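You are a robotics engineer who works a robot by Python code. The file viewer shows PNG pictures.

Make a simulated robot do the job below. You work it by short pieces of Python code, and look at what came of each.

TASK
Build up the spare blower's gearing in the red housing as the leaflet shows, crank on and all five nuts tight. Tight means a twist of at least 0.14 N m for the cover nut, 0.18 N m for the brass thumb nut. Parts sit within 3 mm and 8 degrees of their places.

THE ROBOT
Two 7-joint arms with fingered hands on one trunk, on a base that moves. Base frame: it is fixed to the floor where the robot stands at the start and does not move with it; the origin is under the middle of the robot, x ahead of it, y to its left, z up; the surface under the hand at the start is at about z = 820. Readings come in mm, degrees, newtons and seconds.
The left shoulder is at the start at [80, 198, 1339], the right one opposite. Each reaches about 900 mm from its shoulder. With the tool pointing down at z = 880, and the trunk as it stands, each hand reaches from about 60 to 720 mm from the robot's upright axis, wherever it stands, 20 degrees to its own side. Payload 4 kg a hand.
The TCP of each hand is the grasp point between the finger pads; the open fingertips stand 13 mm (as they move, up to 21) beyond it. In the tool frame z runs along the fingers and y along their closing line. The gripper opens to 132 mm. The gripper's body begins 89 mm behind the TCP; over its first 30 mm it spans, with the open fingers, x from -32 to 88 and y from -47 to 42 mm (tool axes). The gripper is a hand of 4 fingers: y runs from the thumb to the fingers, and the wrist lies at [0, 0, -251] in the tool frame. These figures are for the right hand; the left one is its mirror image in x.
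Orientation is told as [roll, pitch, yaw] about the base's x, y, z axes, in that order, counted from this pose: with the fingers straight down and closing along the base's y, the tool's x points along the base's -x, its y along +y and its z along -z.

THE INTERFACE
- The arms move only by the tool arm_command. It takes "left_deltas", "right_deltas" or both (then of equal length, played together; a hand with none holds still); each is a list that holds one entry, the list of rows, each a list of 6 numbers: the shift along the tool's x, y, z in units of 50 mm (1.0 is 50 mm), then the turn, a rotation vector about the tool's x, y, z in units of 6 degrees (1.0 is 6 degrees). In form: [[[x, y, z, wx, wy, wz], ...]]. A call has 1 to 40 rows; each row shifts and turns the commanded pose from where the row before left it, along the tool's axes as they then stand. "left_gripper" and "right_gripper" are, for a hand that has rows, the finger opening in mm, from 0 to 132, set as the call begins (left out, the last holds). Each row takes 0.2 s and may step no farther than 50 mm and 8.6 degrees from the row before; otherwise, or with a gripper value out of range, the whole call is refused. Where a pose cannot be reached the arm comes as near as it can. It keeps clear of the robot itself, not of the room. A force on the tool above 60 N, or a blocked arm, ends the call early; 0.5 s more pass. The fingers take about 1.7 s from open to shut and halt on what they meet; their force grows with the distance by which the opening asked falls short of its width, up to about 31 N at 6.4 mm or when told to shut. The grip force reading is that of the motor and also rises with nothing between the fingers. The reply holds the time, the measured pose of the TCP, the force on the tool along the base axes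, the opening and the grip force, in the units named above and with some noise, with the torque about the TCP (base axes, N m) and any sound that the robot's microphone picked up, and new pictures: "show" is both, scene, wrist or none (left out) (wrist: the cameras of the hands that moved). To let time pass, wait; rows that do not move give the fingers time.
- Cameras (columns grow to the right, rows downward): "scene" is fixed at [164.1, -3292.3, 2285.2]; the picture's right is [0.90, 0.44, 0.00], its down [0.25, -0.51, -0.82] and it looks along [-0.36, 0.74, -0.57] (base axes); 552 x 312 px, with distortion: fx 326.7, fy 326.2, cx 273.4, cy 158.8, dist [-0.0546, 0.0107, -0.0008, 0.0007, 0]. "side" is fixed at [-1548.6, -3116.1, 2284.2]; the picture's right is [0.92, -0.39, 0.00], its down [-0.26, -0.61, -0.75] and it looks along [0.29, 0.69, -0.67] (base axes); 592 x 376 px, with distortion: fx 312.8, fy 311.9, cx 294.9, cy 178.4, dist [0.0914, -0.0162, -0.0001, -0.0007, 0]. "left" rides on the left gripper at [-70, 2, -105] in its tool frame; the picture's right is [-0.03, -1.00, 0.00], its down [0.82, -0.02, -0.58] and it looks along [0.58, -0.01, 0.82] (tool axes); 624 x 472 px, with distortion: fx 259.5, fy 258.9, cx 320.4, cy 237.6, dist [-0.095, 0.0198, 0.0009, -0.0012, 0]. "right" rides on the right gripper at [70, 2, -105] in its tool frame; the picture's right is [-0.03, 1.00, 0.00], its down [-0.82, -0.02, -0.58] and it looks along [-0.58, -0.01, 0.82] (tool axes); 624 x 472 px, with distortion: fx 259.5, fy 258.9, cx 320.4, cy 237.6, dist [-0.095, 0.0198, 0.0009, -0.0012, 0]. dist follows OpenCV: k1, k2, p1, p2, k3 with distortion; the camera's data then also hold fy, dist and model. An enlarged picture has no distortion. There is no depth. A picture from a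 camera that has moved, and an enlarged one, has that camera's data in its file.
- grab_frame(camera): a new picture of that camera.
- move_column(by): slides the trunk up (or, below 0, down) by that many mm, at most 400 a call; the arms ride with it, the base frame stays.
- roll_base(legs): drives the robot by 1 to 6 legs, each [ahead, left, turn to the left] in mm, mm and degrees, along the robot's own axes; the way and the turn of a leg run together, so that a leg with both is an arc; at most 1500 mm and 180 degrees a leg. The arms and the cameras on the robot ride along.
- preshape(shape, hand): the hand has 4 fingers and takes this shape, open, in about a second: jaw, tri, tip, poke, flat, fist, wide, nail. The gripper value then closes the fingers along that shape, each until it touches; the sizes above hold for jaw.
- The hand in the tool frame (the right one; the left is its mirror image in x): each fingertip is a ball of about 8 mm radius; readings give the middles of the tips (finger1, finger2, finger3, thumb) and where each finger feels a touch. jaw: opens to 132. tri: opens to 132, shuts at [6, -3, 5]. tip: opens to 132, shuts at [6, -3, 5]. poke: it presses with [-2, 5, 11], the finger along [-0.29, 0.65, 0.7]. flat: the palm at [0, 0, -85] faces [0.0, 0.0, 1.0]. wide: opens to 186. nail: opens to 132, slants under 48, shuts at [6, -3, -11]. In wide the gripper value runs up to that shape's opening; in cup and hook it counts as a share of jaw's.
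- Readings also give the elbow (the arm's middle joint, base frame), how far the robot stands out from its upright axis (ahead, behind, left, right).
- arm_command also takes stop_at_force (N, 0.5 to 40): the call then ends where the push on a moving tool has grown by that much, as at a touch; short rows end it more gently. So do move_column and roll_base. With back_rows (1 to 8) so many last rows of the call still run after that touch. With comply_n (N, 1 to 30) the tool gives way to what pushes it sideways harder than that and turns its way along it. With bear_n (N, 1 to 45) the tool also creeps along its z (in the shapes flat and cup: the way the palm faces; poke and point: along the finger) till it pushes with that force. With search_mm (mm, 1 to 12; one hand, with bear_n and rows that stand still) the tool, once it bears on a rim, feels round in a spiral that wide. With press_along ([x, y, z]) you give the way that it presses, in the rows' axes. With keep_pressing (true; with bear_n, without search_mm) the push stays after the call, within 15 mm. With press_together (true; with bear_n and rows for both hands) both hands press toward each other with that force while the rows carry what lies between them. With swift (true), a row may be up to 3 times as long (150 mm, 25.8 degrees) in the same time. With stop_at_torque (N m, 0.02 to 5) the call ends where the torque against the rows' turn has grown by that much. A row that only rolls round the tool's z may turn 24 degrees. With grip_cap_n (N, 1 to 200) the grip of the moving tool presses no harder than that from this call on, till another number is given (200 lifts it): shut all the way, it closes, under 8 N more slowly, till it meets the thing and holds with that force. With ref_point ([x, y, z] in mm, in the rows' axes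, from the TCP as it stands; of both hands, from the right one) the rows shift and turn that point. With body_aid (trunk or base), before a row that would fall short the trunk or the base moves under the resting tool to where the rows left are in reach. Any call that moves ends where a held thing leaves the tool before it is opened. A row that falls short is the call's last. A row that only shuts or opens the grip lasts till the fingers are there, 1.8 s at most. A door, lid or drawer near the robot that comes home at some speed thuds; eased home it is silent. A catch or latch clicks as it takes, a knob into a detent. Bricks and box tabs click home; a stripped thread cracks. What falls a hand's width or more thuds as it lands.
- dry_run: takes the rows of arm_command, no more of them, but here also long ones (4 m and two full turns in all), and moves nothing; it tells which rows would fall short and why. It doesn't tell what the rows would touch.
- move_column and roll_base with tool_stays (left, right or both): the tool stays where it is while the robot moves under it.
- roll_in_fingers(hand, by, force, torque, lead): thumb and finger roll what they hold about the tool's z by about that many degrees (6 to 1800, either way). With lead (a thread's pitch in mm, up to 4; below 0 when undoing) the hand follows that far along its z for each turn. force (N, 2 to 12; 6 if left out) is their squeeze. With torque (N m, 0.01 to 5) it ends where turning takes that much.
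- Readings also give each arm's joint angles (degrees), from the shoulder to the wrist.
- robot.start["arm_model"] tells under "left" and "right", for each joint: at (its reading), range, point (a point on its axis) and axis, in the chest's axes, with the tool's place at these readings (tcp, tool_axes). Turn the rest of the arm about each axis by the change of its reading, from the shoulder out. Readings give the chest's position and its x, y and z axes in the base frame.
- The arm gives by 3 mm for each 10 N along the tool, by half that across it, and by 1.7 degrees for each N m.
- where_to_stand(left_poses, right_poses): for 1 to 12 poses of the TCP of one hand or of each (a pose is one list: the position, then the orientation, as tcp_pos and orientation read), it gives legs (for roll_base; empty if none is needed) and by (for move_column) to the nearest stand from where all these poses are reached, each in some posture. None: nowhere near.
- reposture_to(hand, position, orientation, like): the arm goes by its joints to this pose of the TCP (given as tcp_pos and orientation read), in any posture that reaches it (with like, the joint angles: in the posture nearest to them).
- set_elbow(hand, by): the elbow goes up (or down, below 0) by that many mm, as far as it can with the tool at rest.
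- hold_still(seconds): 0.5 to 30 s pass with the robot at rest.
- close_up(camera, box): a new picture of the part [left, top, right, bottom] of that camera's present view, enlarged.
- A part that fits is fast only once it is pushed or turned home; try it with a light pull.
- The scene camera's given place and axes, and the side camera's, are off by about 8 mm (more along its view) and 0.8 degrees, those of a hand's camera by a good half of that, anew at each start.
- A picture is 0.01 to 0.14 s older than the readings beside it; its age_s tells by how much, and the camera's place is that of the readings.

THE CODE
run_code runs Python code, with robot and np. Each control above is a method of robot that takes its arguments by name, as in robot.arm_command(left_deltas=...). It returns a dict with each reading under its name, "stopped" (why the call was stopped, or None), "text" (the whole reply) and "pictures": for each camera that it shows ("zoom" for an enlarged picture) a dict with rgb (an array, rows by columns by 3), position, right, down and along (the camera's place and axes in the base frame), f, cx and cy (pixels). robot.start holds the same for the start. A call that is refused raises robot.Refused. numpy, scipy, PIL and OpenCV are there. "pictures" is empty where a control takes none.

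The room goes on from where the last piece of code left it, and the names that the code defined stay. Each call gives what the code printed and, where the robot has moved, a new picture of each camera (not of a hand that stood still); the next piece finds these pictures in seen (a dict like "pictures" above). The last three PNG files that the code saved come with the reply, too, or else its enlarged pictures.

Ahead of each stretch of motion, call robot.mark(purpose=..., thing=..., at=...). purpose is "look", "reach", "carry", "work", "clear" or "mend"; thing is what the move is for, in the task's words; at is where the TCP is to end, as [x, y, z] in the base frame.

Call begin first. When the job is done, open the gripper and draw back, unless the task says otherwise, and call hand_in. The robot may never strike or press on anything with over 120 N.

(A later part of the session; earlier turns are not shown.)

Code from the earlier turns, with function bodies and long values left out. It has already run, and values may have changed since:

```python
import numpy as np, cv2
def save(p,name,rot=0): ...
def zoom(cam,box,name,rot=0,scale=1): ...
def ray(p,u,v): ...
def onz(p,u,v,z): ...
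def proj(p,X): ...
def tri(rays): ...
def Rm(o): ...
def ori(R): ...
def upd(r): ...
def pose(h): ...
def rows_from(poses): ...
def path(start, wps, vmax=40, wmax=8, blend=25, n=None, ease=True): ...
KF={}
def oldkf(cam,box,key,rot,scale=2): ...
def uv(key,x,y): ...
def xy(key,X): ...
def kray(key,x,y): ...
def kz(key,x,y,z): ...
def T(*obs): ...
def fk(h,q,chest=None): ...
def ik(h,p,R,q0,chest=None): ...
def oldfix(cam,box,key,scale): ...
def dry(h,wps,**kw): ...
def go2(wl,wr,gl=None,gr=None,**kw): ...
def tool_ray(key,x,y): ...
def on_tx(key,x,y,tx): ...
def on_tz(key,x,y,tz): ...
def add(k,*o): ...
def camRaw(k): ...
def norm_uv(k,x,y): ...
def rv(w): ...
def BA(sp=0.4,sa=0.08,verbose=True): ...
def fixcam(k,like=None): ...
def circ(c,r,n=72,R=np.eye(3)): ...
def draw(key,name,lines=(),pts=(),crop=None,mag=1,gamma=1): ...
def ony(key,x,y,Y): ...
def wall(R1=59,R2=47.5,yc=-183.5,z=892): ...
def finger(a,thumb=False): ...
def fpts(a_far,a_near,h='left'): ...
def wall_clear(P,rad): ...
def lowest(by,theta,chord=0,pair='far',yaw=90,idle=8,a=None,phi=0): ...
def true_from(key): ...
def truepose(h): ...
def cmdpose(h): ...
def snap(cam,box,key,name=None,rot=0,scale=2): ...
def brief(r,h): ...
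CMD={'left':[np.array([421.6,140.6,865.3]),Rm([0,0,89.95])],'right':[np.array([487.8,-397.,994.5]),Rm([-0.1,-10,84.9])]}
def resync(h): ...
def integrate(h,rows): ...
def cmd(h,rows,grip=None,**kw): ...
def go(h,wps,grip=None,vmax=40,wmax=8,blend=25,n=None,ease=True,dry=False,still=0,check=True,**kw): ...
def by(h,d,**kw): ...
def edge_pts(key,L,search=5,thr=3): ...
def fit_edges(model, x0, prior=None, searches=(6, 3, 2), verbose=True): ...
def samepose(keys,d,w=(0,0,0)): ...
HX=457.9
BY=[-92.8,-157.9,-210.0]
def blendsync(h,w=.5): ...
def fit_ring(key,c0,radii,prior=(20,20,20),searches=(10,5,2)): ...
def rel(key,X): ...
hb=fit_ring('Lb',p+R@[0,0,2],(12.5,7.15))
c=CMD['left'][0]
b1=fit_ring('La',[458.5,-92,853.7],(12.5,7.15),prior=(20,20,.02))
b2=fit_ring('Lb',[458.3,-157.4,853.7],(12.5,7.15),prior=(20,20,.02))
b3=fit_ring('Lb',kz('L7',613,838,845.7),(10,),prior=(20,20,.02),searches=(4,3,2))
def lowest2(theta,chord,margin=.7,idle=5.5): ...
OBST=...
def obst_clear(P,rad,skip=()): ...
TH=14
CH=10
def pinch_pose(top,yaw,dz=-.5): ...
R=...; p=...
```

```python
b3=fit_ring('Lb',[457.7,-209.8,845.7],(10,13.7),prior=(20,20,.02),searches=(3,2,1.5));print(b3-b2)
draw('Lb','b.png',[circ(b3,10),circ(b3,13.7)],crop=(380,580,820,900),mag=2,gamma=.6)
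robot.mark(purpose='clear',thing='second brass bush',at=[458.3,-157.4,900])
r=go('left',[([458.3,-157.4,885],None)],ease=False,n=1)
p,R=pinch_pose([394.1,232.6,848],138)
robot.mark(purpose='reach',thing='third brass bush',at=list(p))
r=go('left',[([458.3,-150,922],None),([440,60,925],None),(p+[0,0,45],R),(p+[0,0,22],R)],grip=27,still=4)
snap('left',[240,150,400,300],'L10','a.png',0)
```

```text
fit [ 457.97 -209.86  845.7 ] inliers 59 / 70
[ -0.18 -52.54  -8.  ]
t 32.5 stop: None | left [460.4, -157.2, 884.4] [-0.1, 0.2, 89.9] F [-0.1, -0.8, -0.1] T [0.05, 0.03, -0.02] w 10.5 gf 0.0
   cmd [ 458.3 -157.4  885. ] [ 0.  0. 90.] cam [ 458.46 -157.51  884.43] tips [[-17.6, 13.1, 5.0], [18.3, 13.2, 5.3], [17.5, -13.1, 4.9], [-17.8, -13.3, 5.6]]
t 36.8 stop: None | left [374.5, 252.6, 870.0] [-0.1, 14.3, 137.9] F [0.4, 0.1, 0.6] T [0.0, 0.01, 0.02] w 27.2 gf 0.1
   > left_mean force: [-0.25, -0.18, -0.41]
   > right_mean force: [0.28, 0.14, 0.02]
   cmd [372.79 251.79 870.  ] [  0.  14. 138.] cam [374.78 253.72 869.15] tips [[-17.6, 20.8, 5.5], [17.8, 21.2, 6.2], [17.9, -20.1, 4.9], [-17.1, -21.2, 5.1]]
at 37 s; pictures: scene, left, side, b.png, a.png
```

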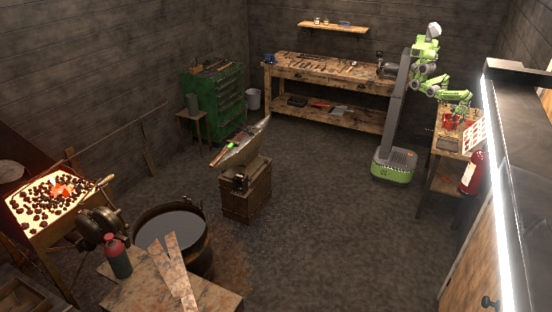

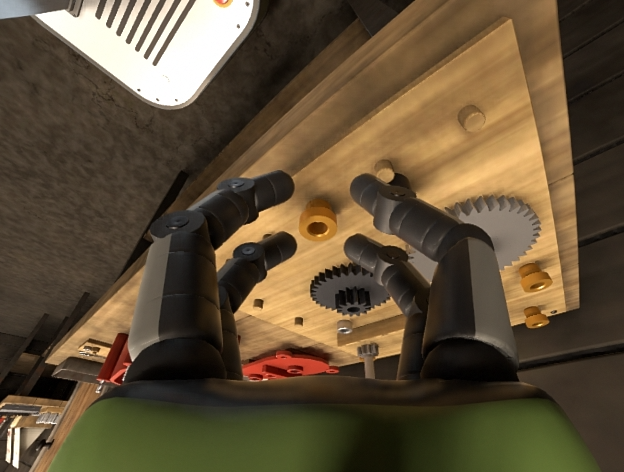

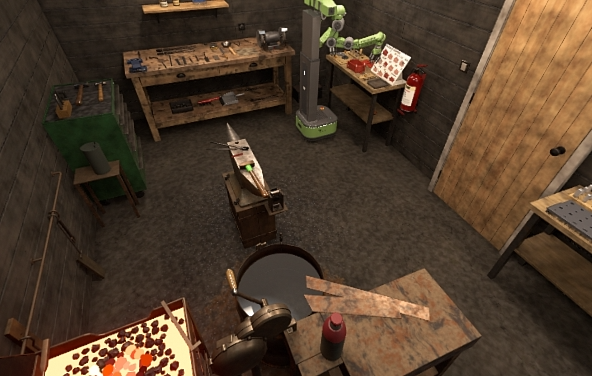

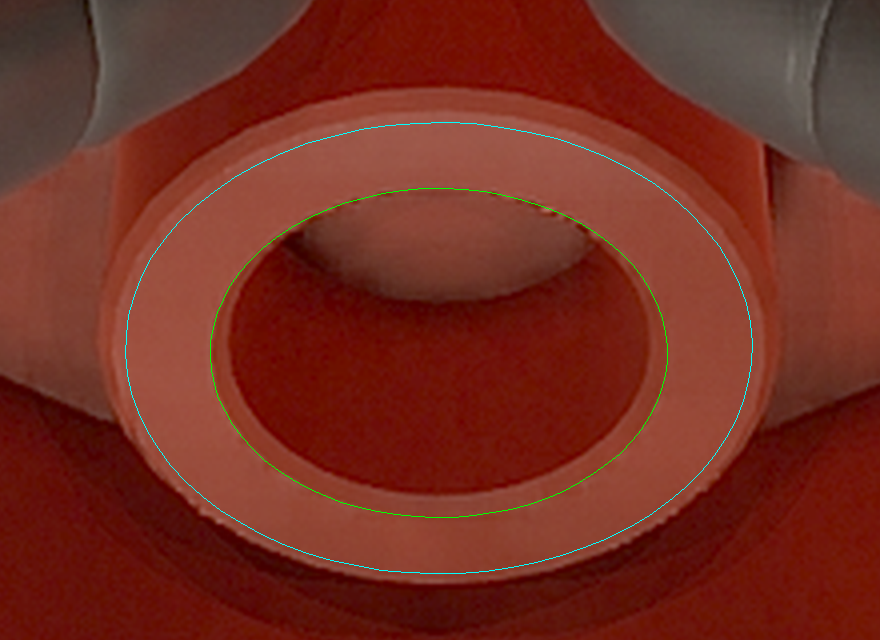

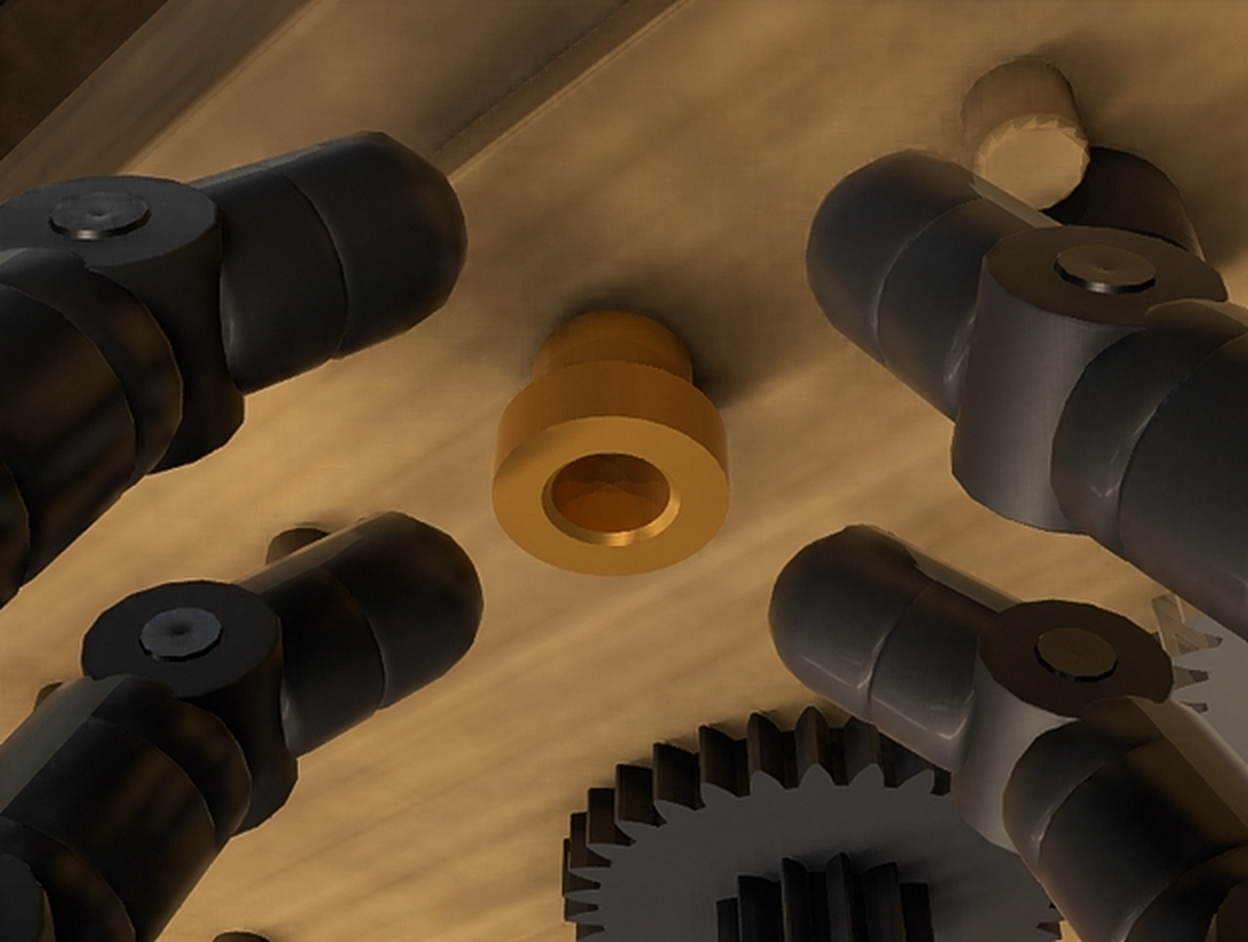

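```python
b=fit_ring('L10',kz('L10',611,499,848),(12.55,7.15),searches=(6,3,2)); print(b,rel('L10',b))
b=fit_ring('L10',kz('L10',611,499,848),(12.55,7.15),prior=(20,20,.02),searches=(6,3,2)); print(b,rel('L10',b))
snap('right',[345,335,400,385],'b5','c.png',180)
draw('L10','a.png',[circ(b,12.55),circ(b,7.15),circ(b-[0,0,8],12.55),circ(b-[0,0,18],9),circ(b-[0,0,20],8)],crop=(430,270,800,620),mag=2.5)
snap('left',[330,240,590,380],'Lfar','b.png')
```

```text
fit [394.39 234.09 847.53] inliers 107 / 138
[394.39 234.09 847.53] [ 19.62 -19.63 -21.62]
   fit [394.   234.42 848.  ] inliers 105 / 138
[394.   234.42 848.  ] [ 19.22 -19.29 -21.15]
at 37 s; pictures: c.png, a.png, b.png
```

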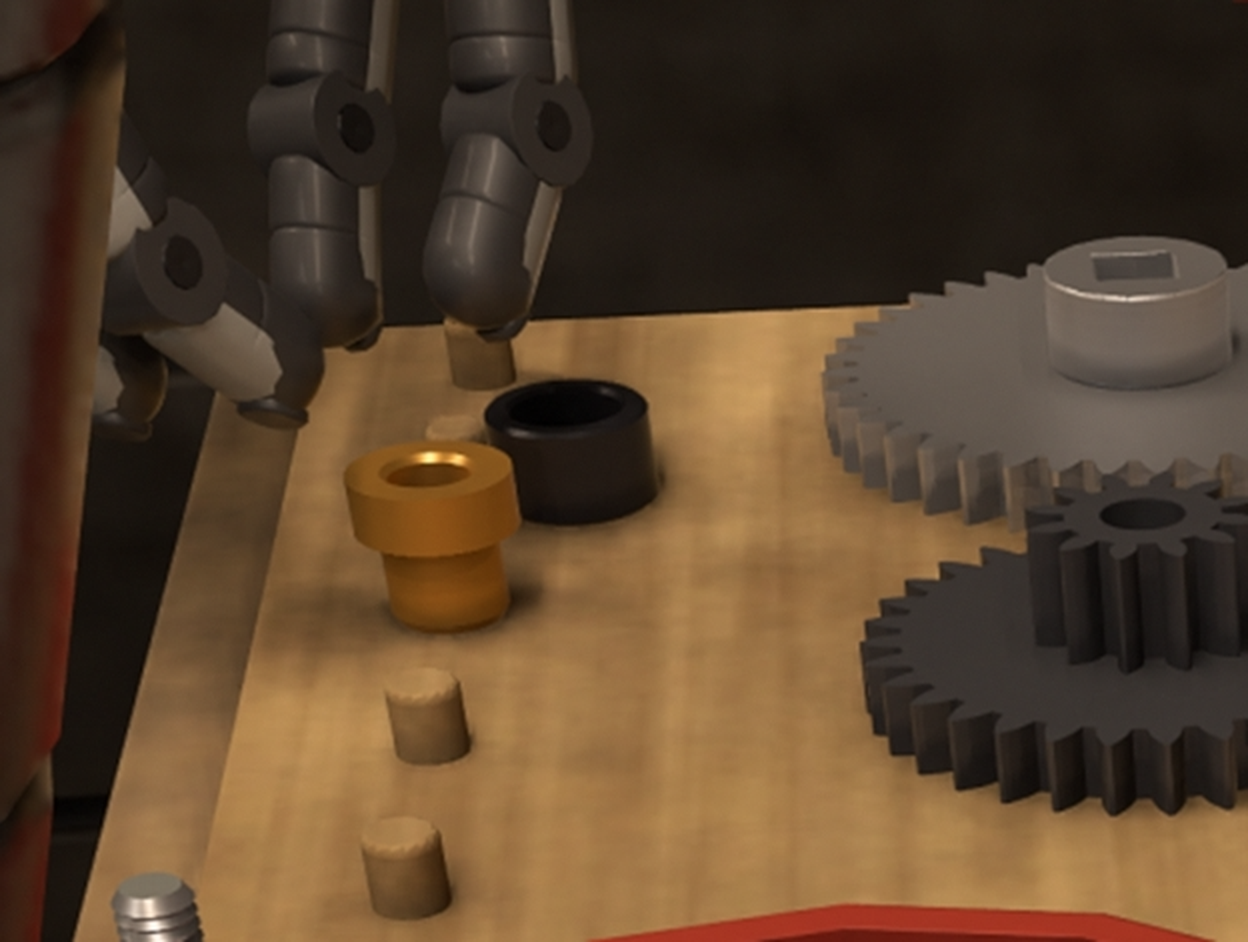

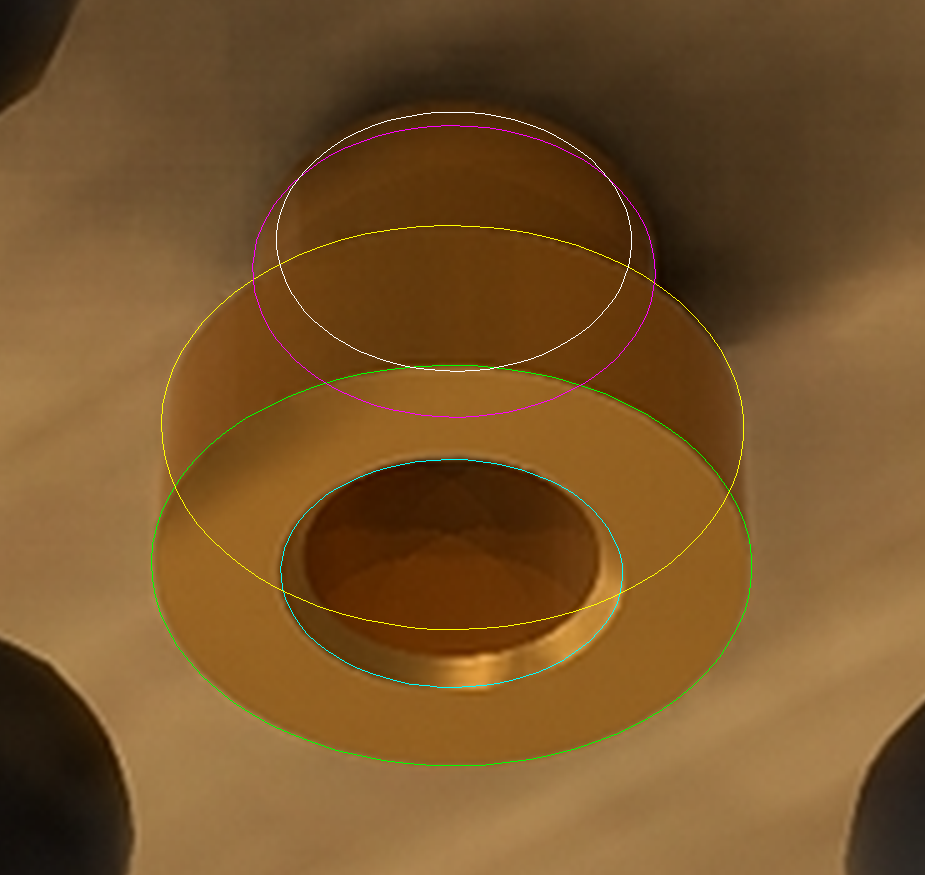

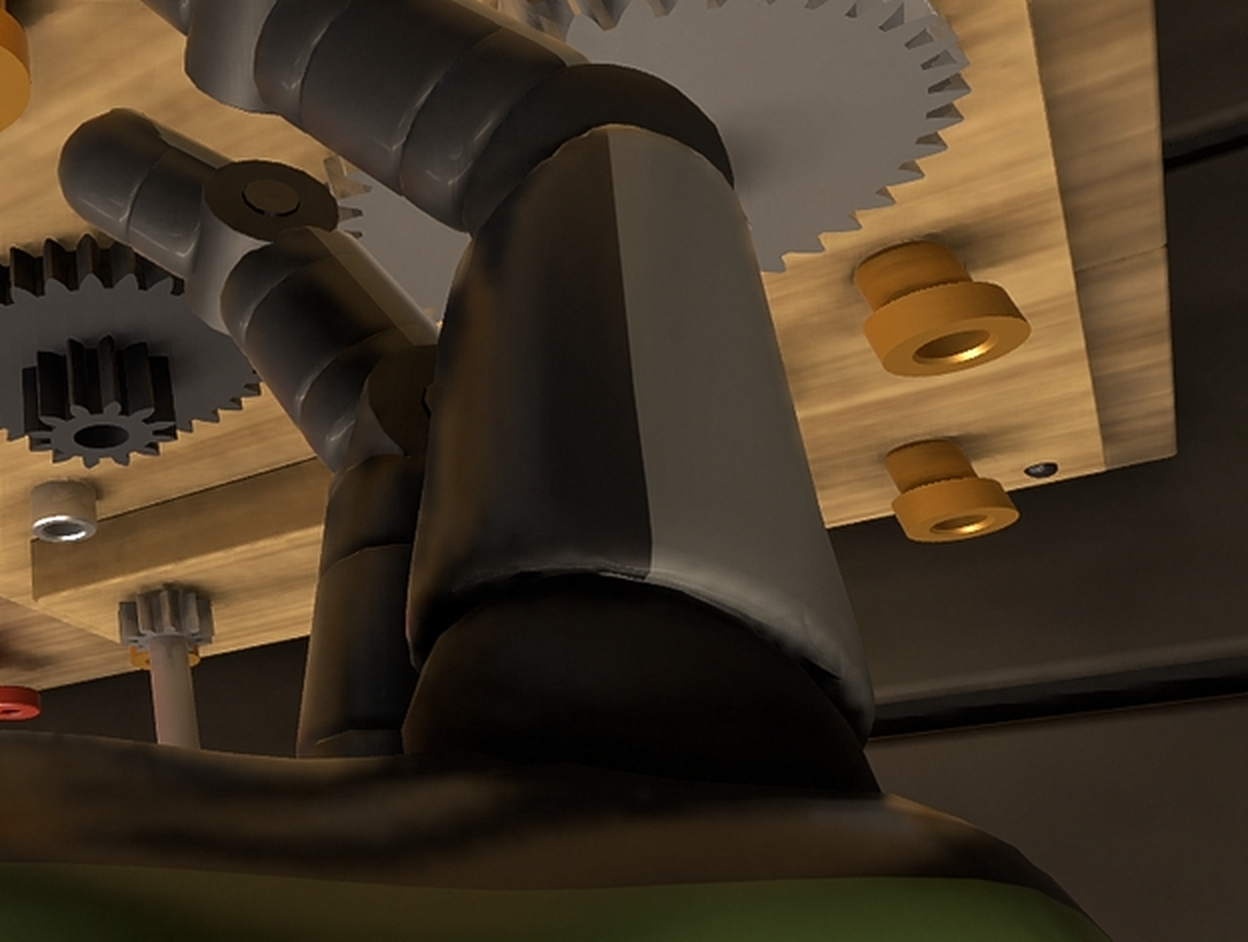

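```python
CH=9.5
top=CMD['left'][0]+[19.5,-19.5,-21.5]
p,R=pinch_pose(top,138,dz=-.8)
r=go('left',[(p,R)],vmax=10,still=2)
snap('left',[250,180,390,300],'L11','b.png',0)
pp,RR=KF['L11']['tcp'];b=fit_ring('L11',pp+top-p,(12.55,7.15),searches=(8,3,2));print('in tool',RR.T@(b-pp),'planned',R.T@(top-p))
```

```text
t 38.1 stop: None | left [371.6, 250.8, 848.2] [-0.1, 14.3, 137.9] F [0.6, 0.2, -0.2] T [0.01, 0.01, 0.0] w 27.2 gf 0.1
   > left_mean force: [0.02, 0.38, 0.03]
   > right_mean force: [0.62, 0.36, 0.2]
   cmd [371.35 251.14 848.19] [  0.  14. 138.] cam [371.41 250.09 847.3 ] tips [[-17.6, 20.8, 5.5], [17.8, 21.2, 6.2], [17.9, -20.1, 4.9], [-17.1, -21.2, 5.1]]
   fit [393.95 231.61 847.91] inliers 107 / 143
in tool [28.4  -1.37  6.43] planned [27.41  0.    6.52]
at 38 s; pictures: scene, left, side, b.png
```

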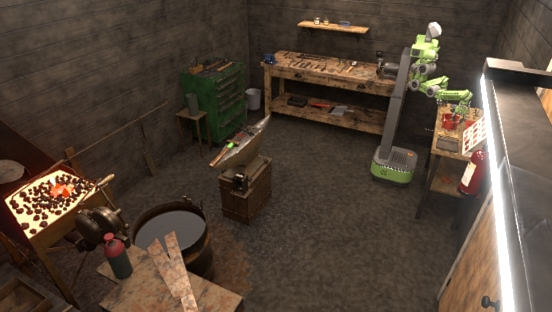

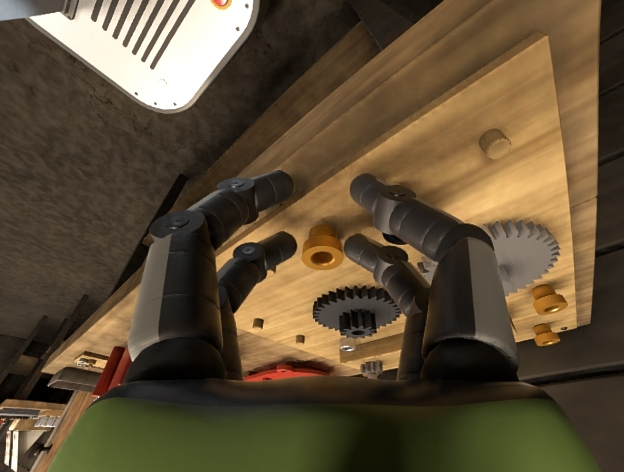

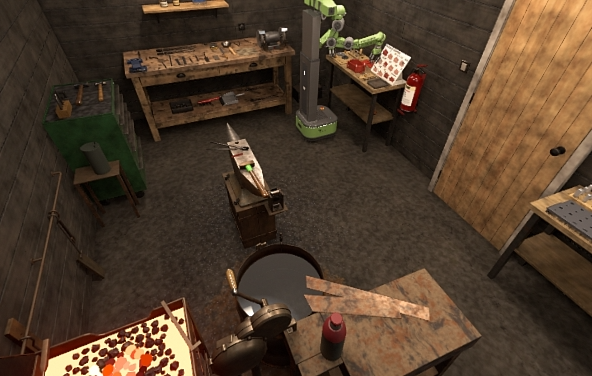

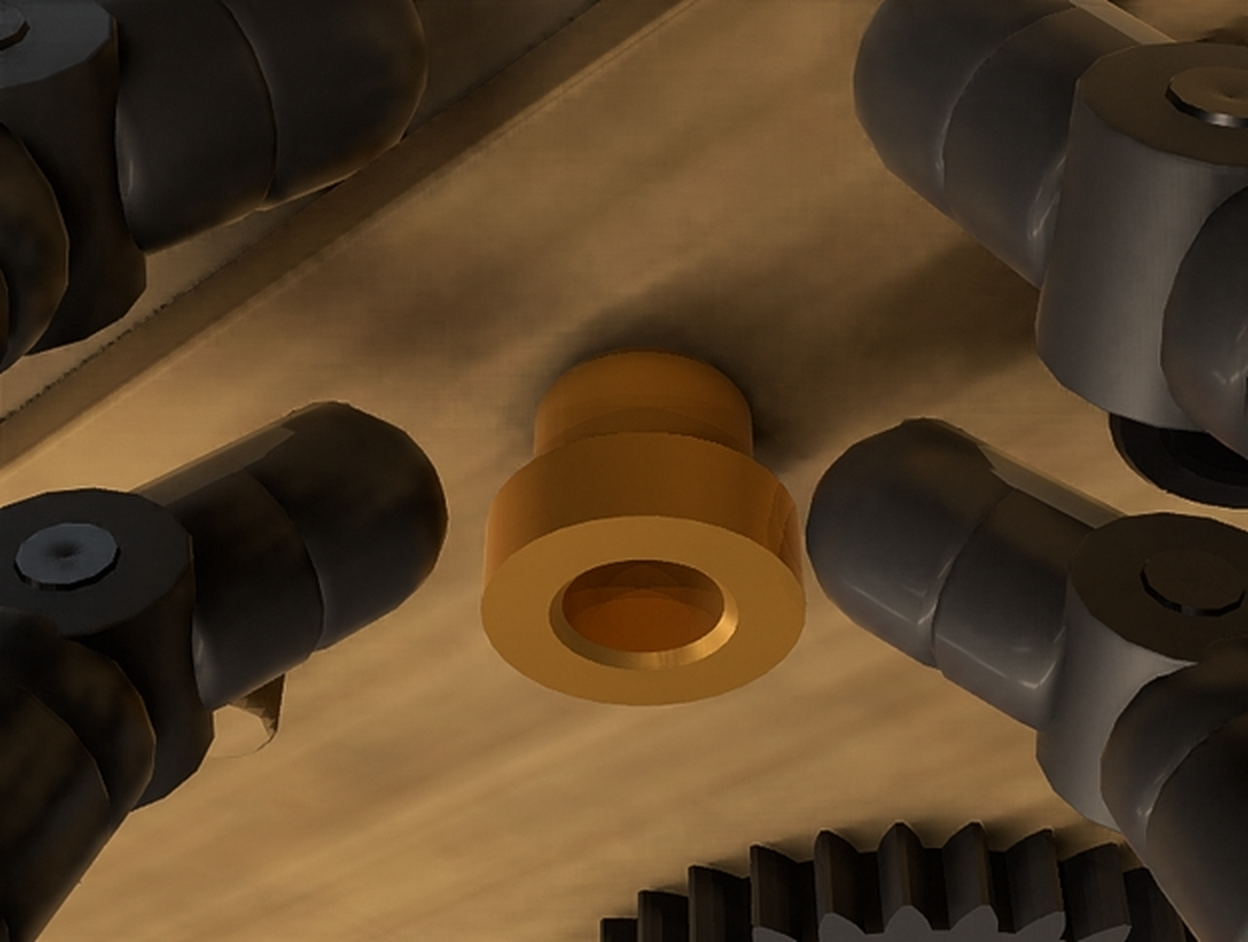

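```python
r=cmd('left',[[1.0/50,-1.4/50,0.2/50,0,0,0]])
r=cmd('left',[[0.]*6],grip=0,grip_cap_n=5)
snap('left',[250,180,390,300],'L11','b.png',0)
pp,RR=KF['L11']['tcp'];b=fit_ring('L11',pp+top-p,(12.55,7.15),searches=(8,3,2));print('in tool',RR.T@(b-pp),'planned',R.T@(top-p))
snap('right',[345,335,400,385],'b5','c.png',180)
```

```text
t 38.5 stop: None | left [374.0, 250.8, 846.9] [-0.1, 14.3, 137.9] F [-0.4, 0.0, 0.3] T [0.0, -0.01, -0.03] w 27.2 gf 0.2
   cmd [373.05 251.5  848.24] [  0.  14. 138.] cam [372.52 250.83 846.4 ] tips [[-17.6, 20.8, 5.5], [17.8, 21.2, 6.2], [17.9, -20.1, 4.9], [-17.1, -21.2, 5.1]]
t 40.3 stop: None | left [373.9, 250.5, 846.6] [-0.1, 14.3, 137.9] F [-1.0, 0.6, 0.0] T [-0.01, 0.03, -0.02] w 5.1 gf 5.1
   > left_mean force: [-0.18, 0.41, 0.9]
   > left_touch: [-, [20.9, 9.8, 5.6], [19.3, -12.6, 4.5], -]
   > right_mean force: [0.04, -0.06, 0.0]
   cmd [373.05 251.5  848.24] [  0.  14. 138.] cam [372.52 250.49 846.11] tips [[-18.0, 7.0, 5.7], [18.2, 15.2, 4.9], [18.3, -17.6, 5.0], [-18.0, -5.3, 4.6]]
   fit [395.32 231.2  846.54] inliers 82 / 126
in tool [29.08 -0.9   6.79] planned [27.41  0.    6.52]
at 40 s; pictures: scene, left, side, b.png, c.png
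```

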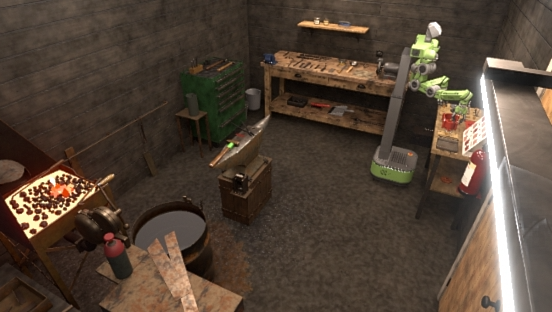

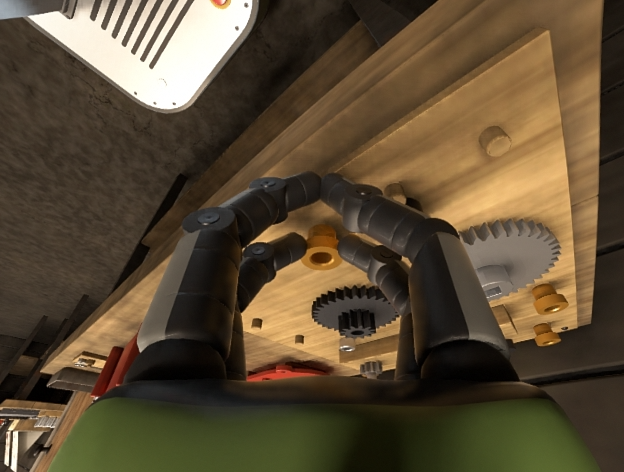

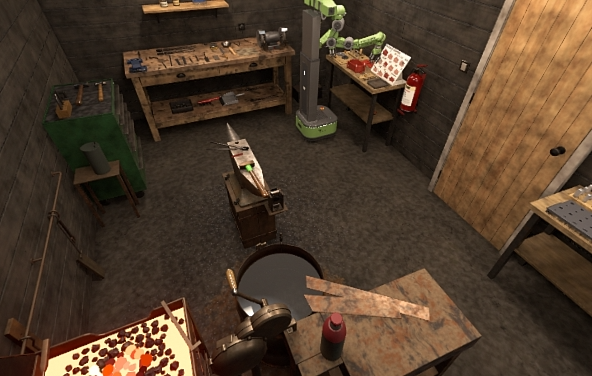

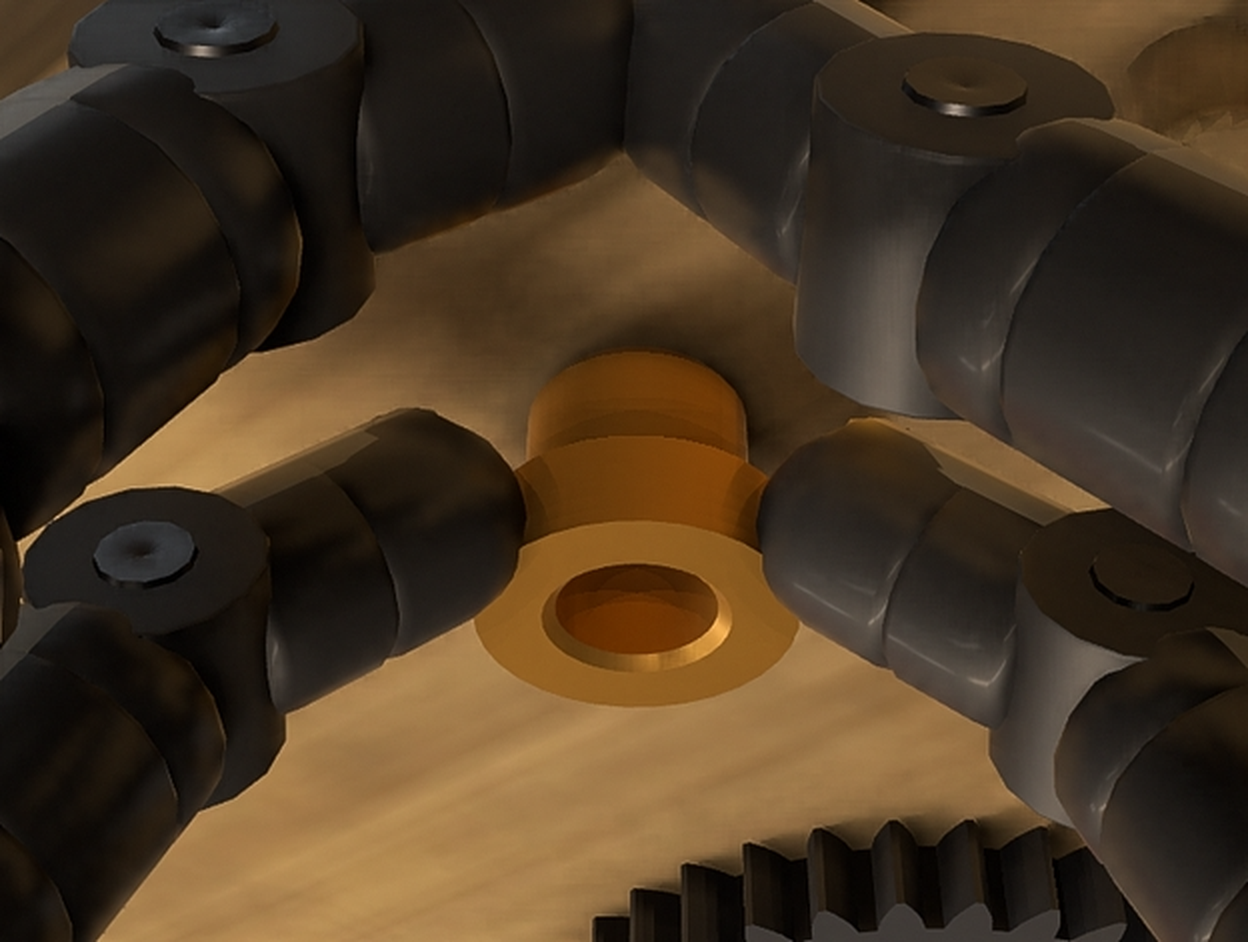

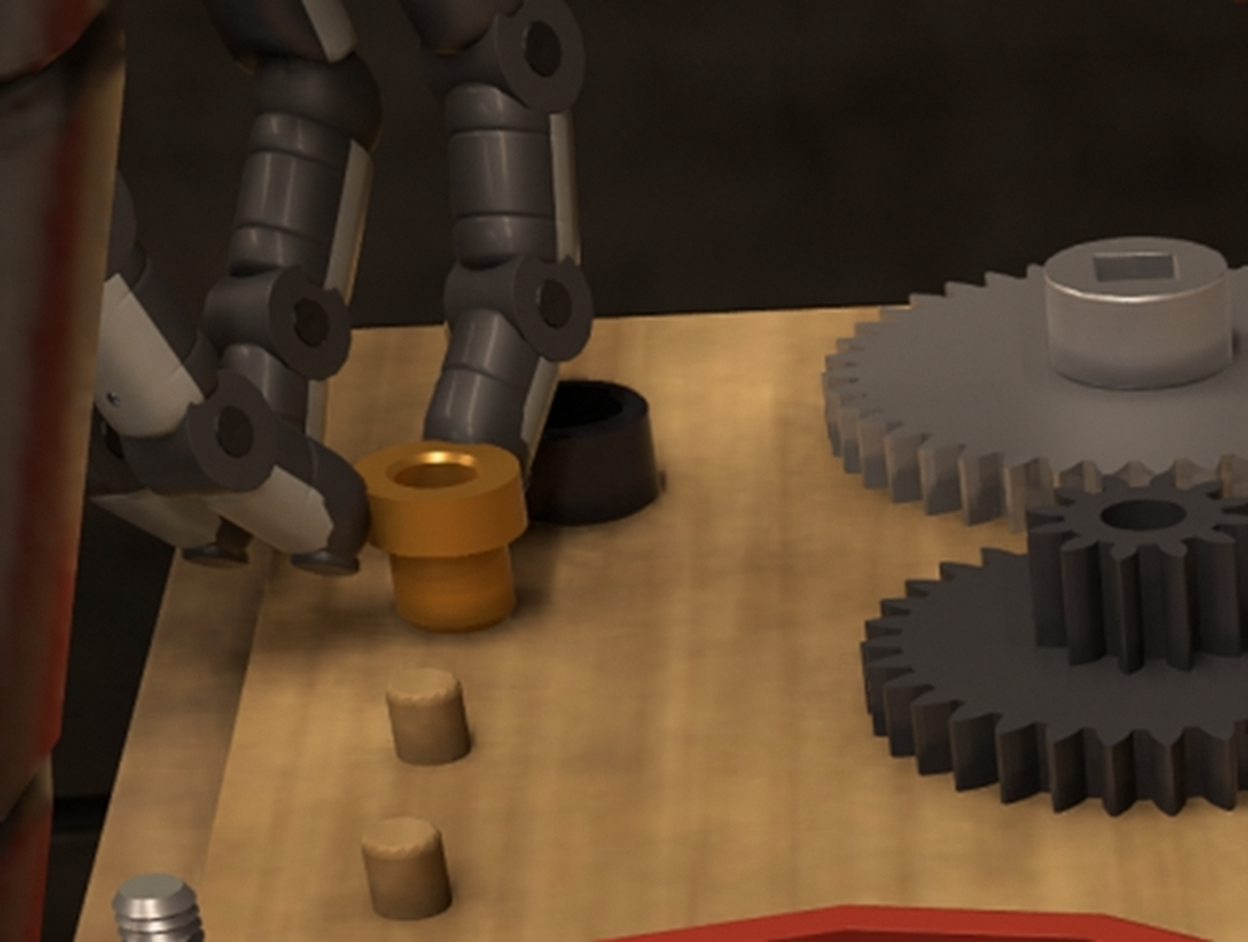

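```python
def bushmodel(key,top,Rb,arcs=False):
    return [(key,circ(top,12.55,R=Rb)),(key,circ(top,7.15,R=Rb)),(key,circ(top-Rb@[0,0,8],12.55,R=Rb))]
def fit_bush(key,top0,tilt0=(0,0),view=None,draw_to=None):
    # top rings + camera-side arcs of flange bottom and of the body's end
    o=np.array(KF[key]['position']);d=o-np.array(top0);a0=np.arctan2(d[1],d[0])
    def arc(c,r,Rb,half): a=a0+np.radians(np.linspace(-half,half,25));return c+np.stack([r*np.cos(a),r*np.sin(a),0*a],1)@Rb.T
    def M(x):
        Rb=rv([x[3],x[4],0]);t=x[:3]
        L=[circ(t,12.55,R=Rb),circ(t,7.15,R=Rb),arc(t-Rb@[0,0,8],12.55,Rb,40),arc(t-Rb@[0,0,20.3],8.15,Rb,45)]
        for s in(1,-1):
            e=Rb@[9*np.cos(a0+s*np.pi/2),9*np.sin(a0+s*np.pi/2),0];L.append(np.array([t+e-Rb@[0,0,z] for z in np.linspace(15,18.3,10)]))
        return [(key,l) for l in L]
    x=fit_edges(M,np.r_[top0,tilt0],(10,10,10,10,10),(6,3,2))
    if draw_to: draw(key,draw_to,[l for k,l in M(x)],gamma=.7)
    return x
def held(box=(268,205,372,285),out='b.png',guess=(29,-.9,6.8)):
    snap('left',box,'H');pp,RR=KF['H']['tcp'];x=fit_bush('H',pp+RR@np.array(guess),draw_to=out);print('in tool',RR.T@(x[:3]-pp),'tilt',x[3:],'world',x[:3]);return x
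x=held(out='a.png')
robot.mark(purpose='carry',thing='third brass bush',at=[HX,-181,872])
r=by('left',[0,0,5],vmax=5,still=3)
x=held()
```

```text
fit [394.33 232.02 847.48   0.89   0.35] inliers 122 / 187
in tool [28.05 -0.85  5.56] tilt [0.89 0.35] world [394.33 232.02 847.48]
t 41.6 stop: None | left [373.4, 250.6, 852.7] [-0.1, 14.2, 137.9] F [-0.2, -0.1, 0.3] T [0.0, 0.0, 0.0] w 5.1 gf 4.8
   > left_mean force: [-0.12, -0.06, -0.5]
   > left_touch: [-, [21.1, 10.6, 5.5], [20.0, -12.5, 5.1], -]
   > right_mean force: [0.3, 0.1, -0.28]
   cmd [373.05 251.5  853.24] [  0.  14. 138.] cam [373.05 250.64 852.51] tips [[-18.0, 7.0, 5.7], [18.2, 15.2, 4.9], [18.3, -17.6, 5.0], [-18.0, -5.3, 4.6]]
   fit [395.5  231.68 852.91   3.47   3.06] inliers 121 / 183
in tool [28.61 -0.87  6.7 ] tilt [3.47 3.06] world [395.5  231.68 852.91]
at 42 s; pictures: scene, left, side, a.png, b.png
```

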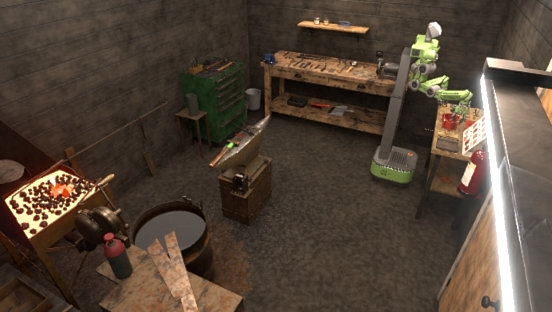

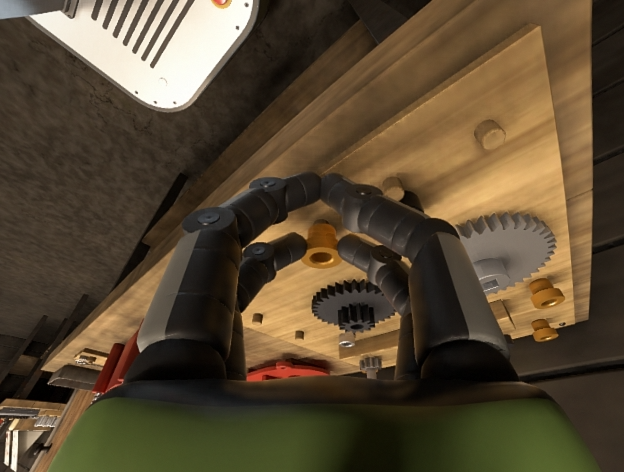

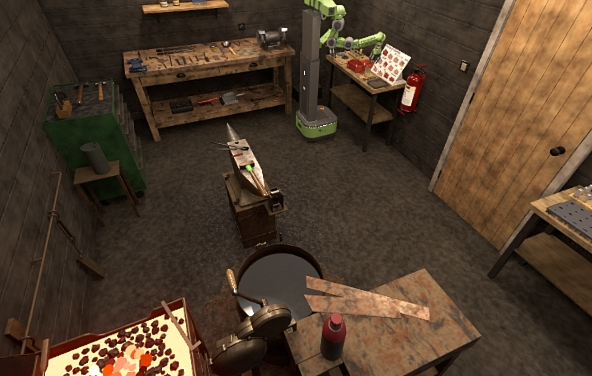

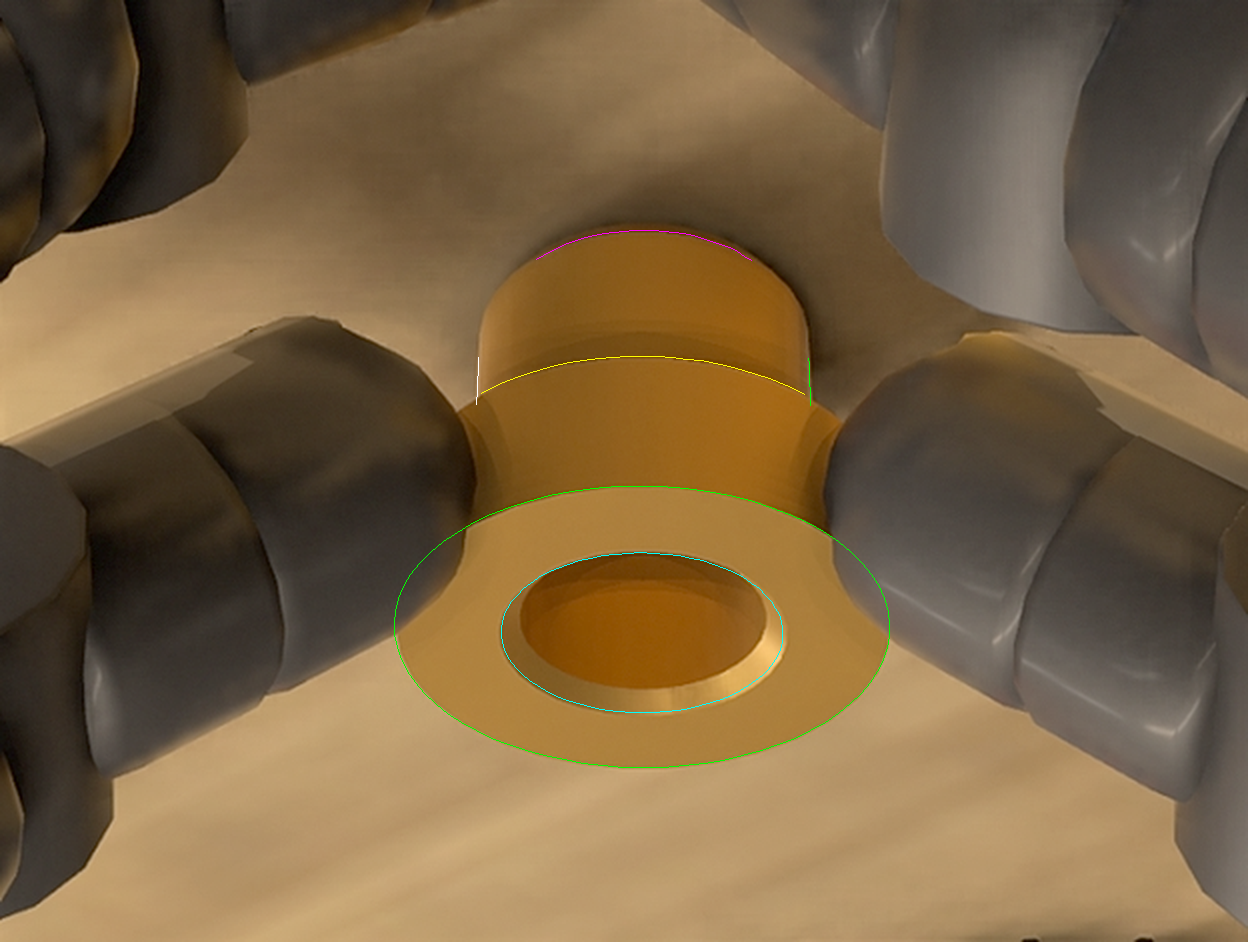

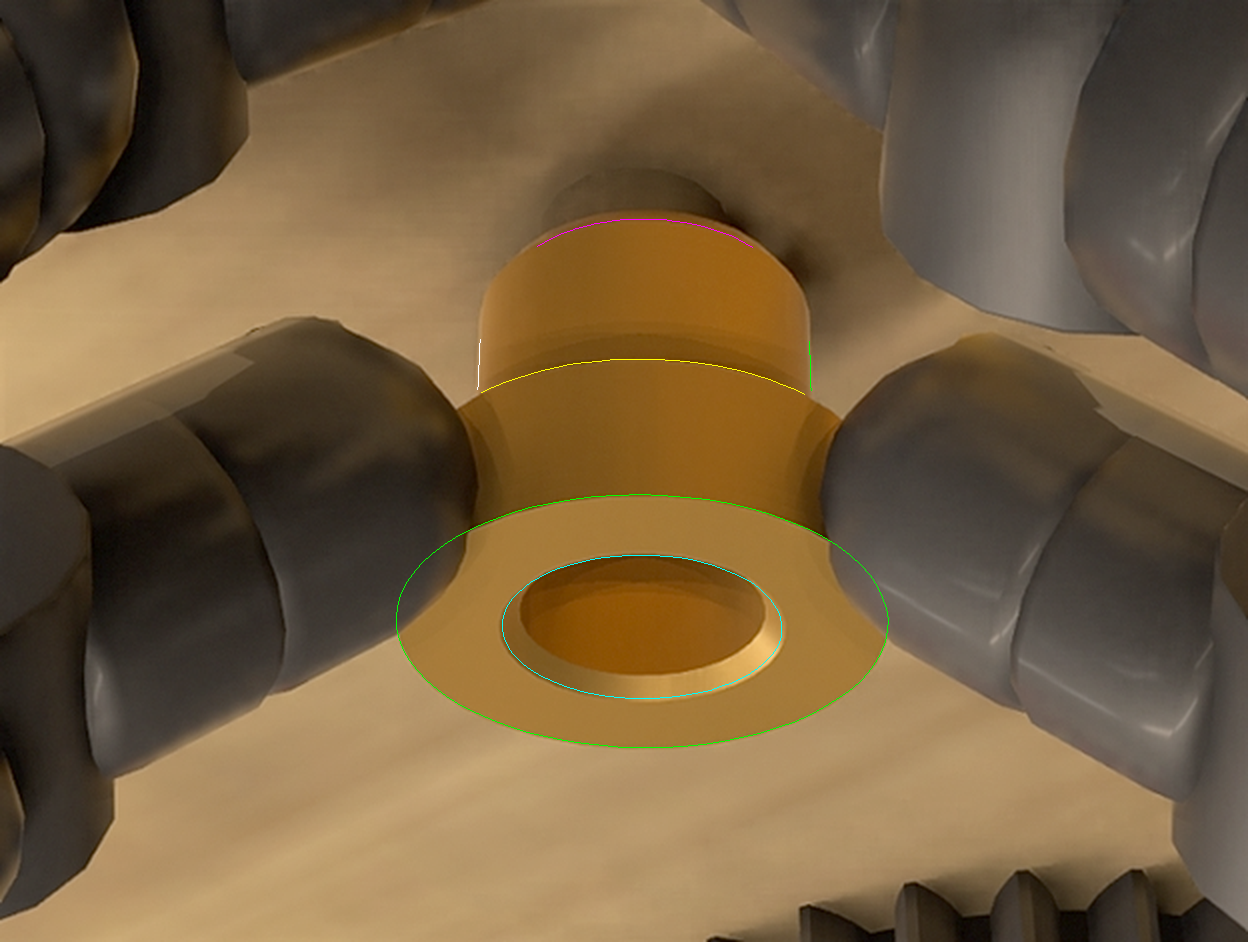

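```python
r=upd(robot.hold_still(seconds=1.5));brief(r,'left');print(r['left_fingertips'])
x=held()
snap('right',[345,335,400,385],'b5','c.png',180)
```

```text
t 43.1 stop: None | left [373.4, 250.6, 852.7] [-0.1, 14.2, 137.9] F [-0.1, -0.6, -0.8] T [0.04, 0.0, 0.0] w 5.1 gf 5.0
   > left_mean force: [0.11, 0.04, -0.31]
   > left_touch: [-, [21.5, 10.2, 5.8], [19.8, -12.4, 5.0], -]
   > right_mean force: [-0.11, 0.04, -0.03]
[[-18.0, 7.0, 5.7], [18.2, 15.2, 4.9], [18.3, -17.6, 5.0], [-18.0, -5.3, 4.6]]
   fit [395.46 231.64 852.94   3.5    3.01] inliers 118 / 184
in tool [28.6  -0.83  6.69] tilt [3.5  3.01] world [395.46 231.64 852.94]
at 43 s; pictures: scene, side, b.png, c.png
```

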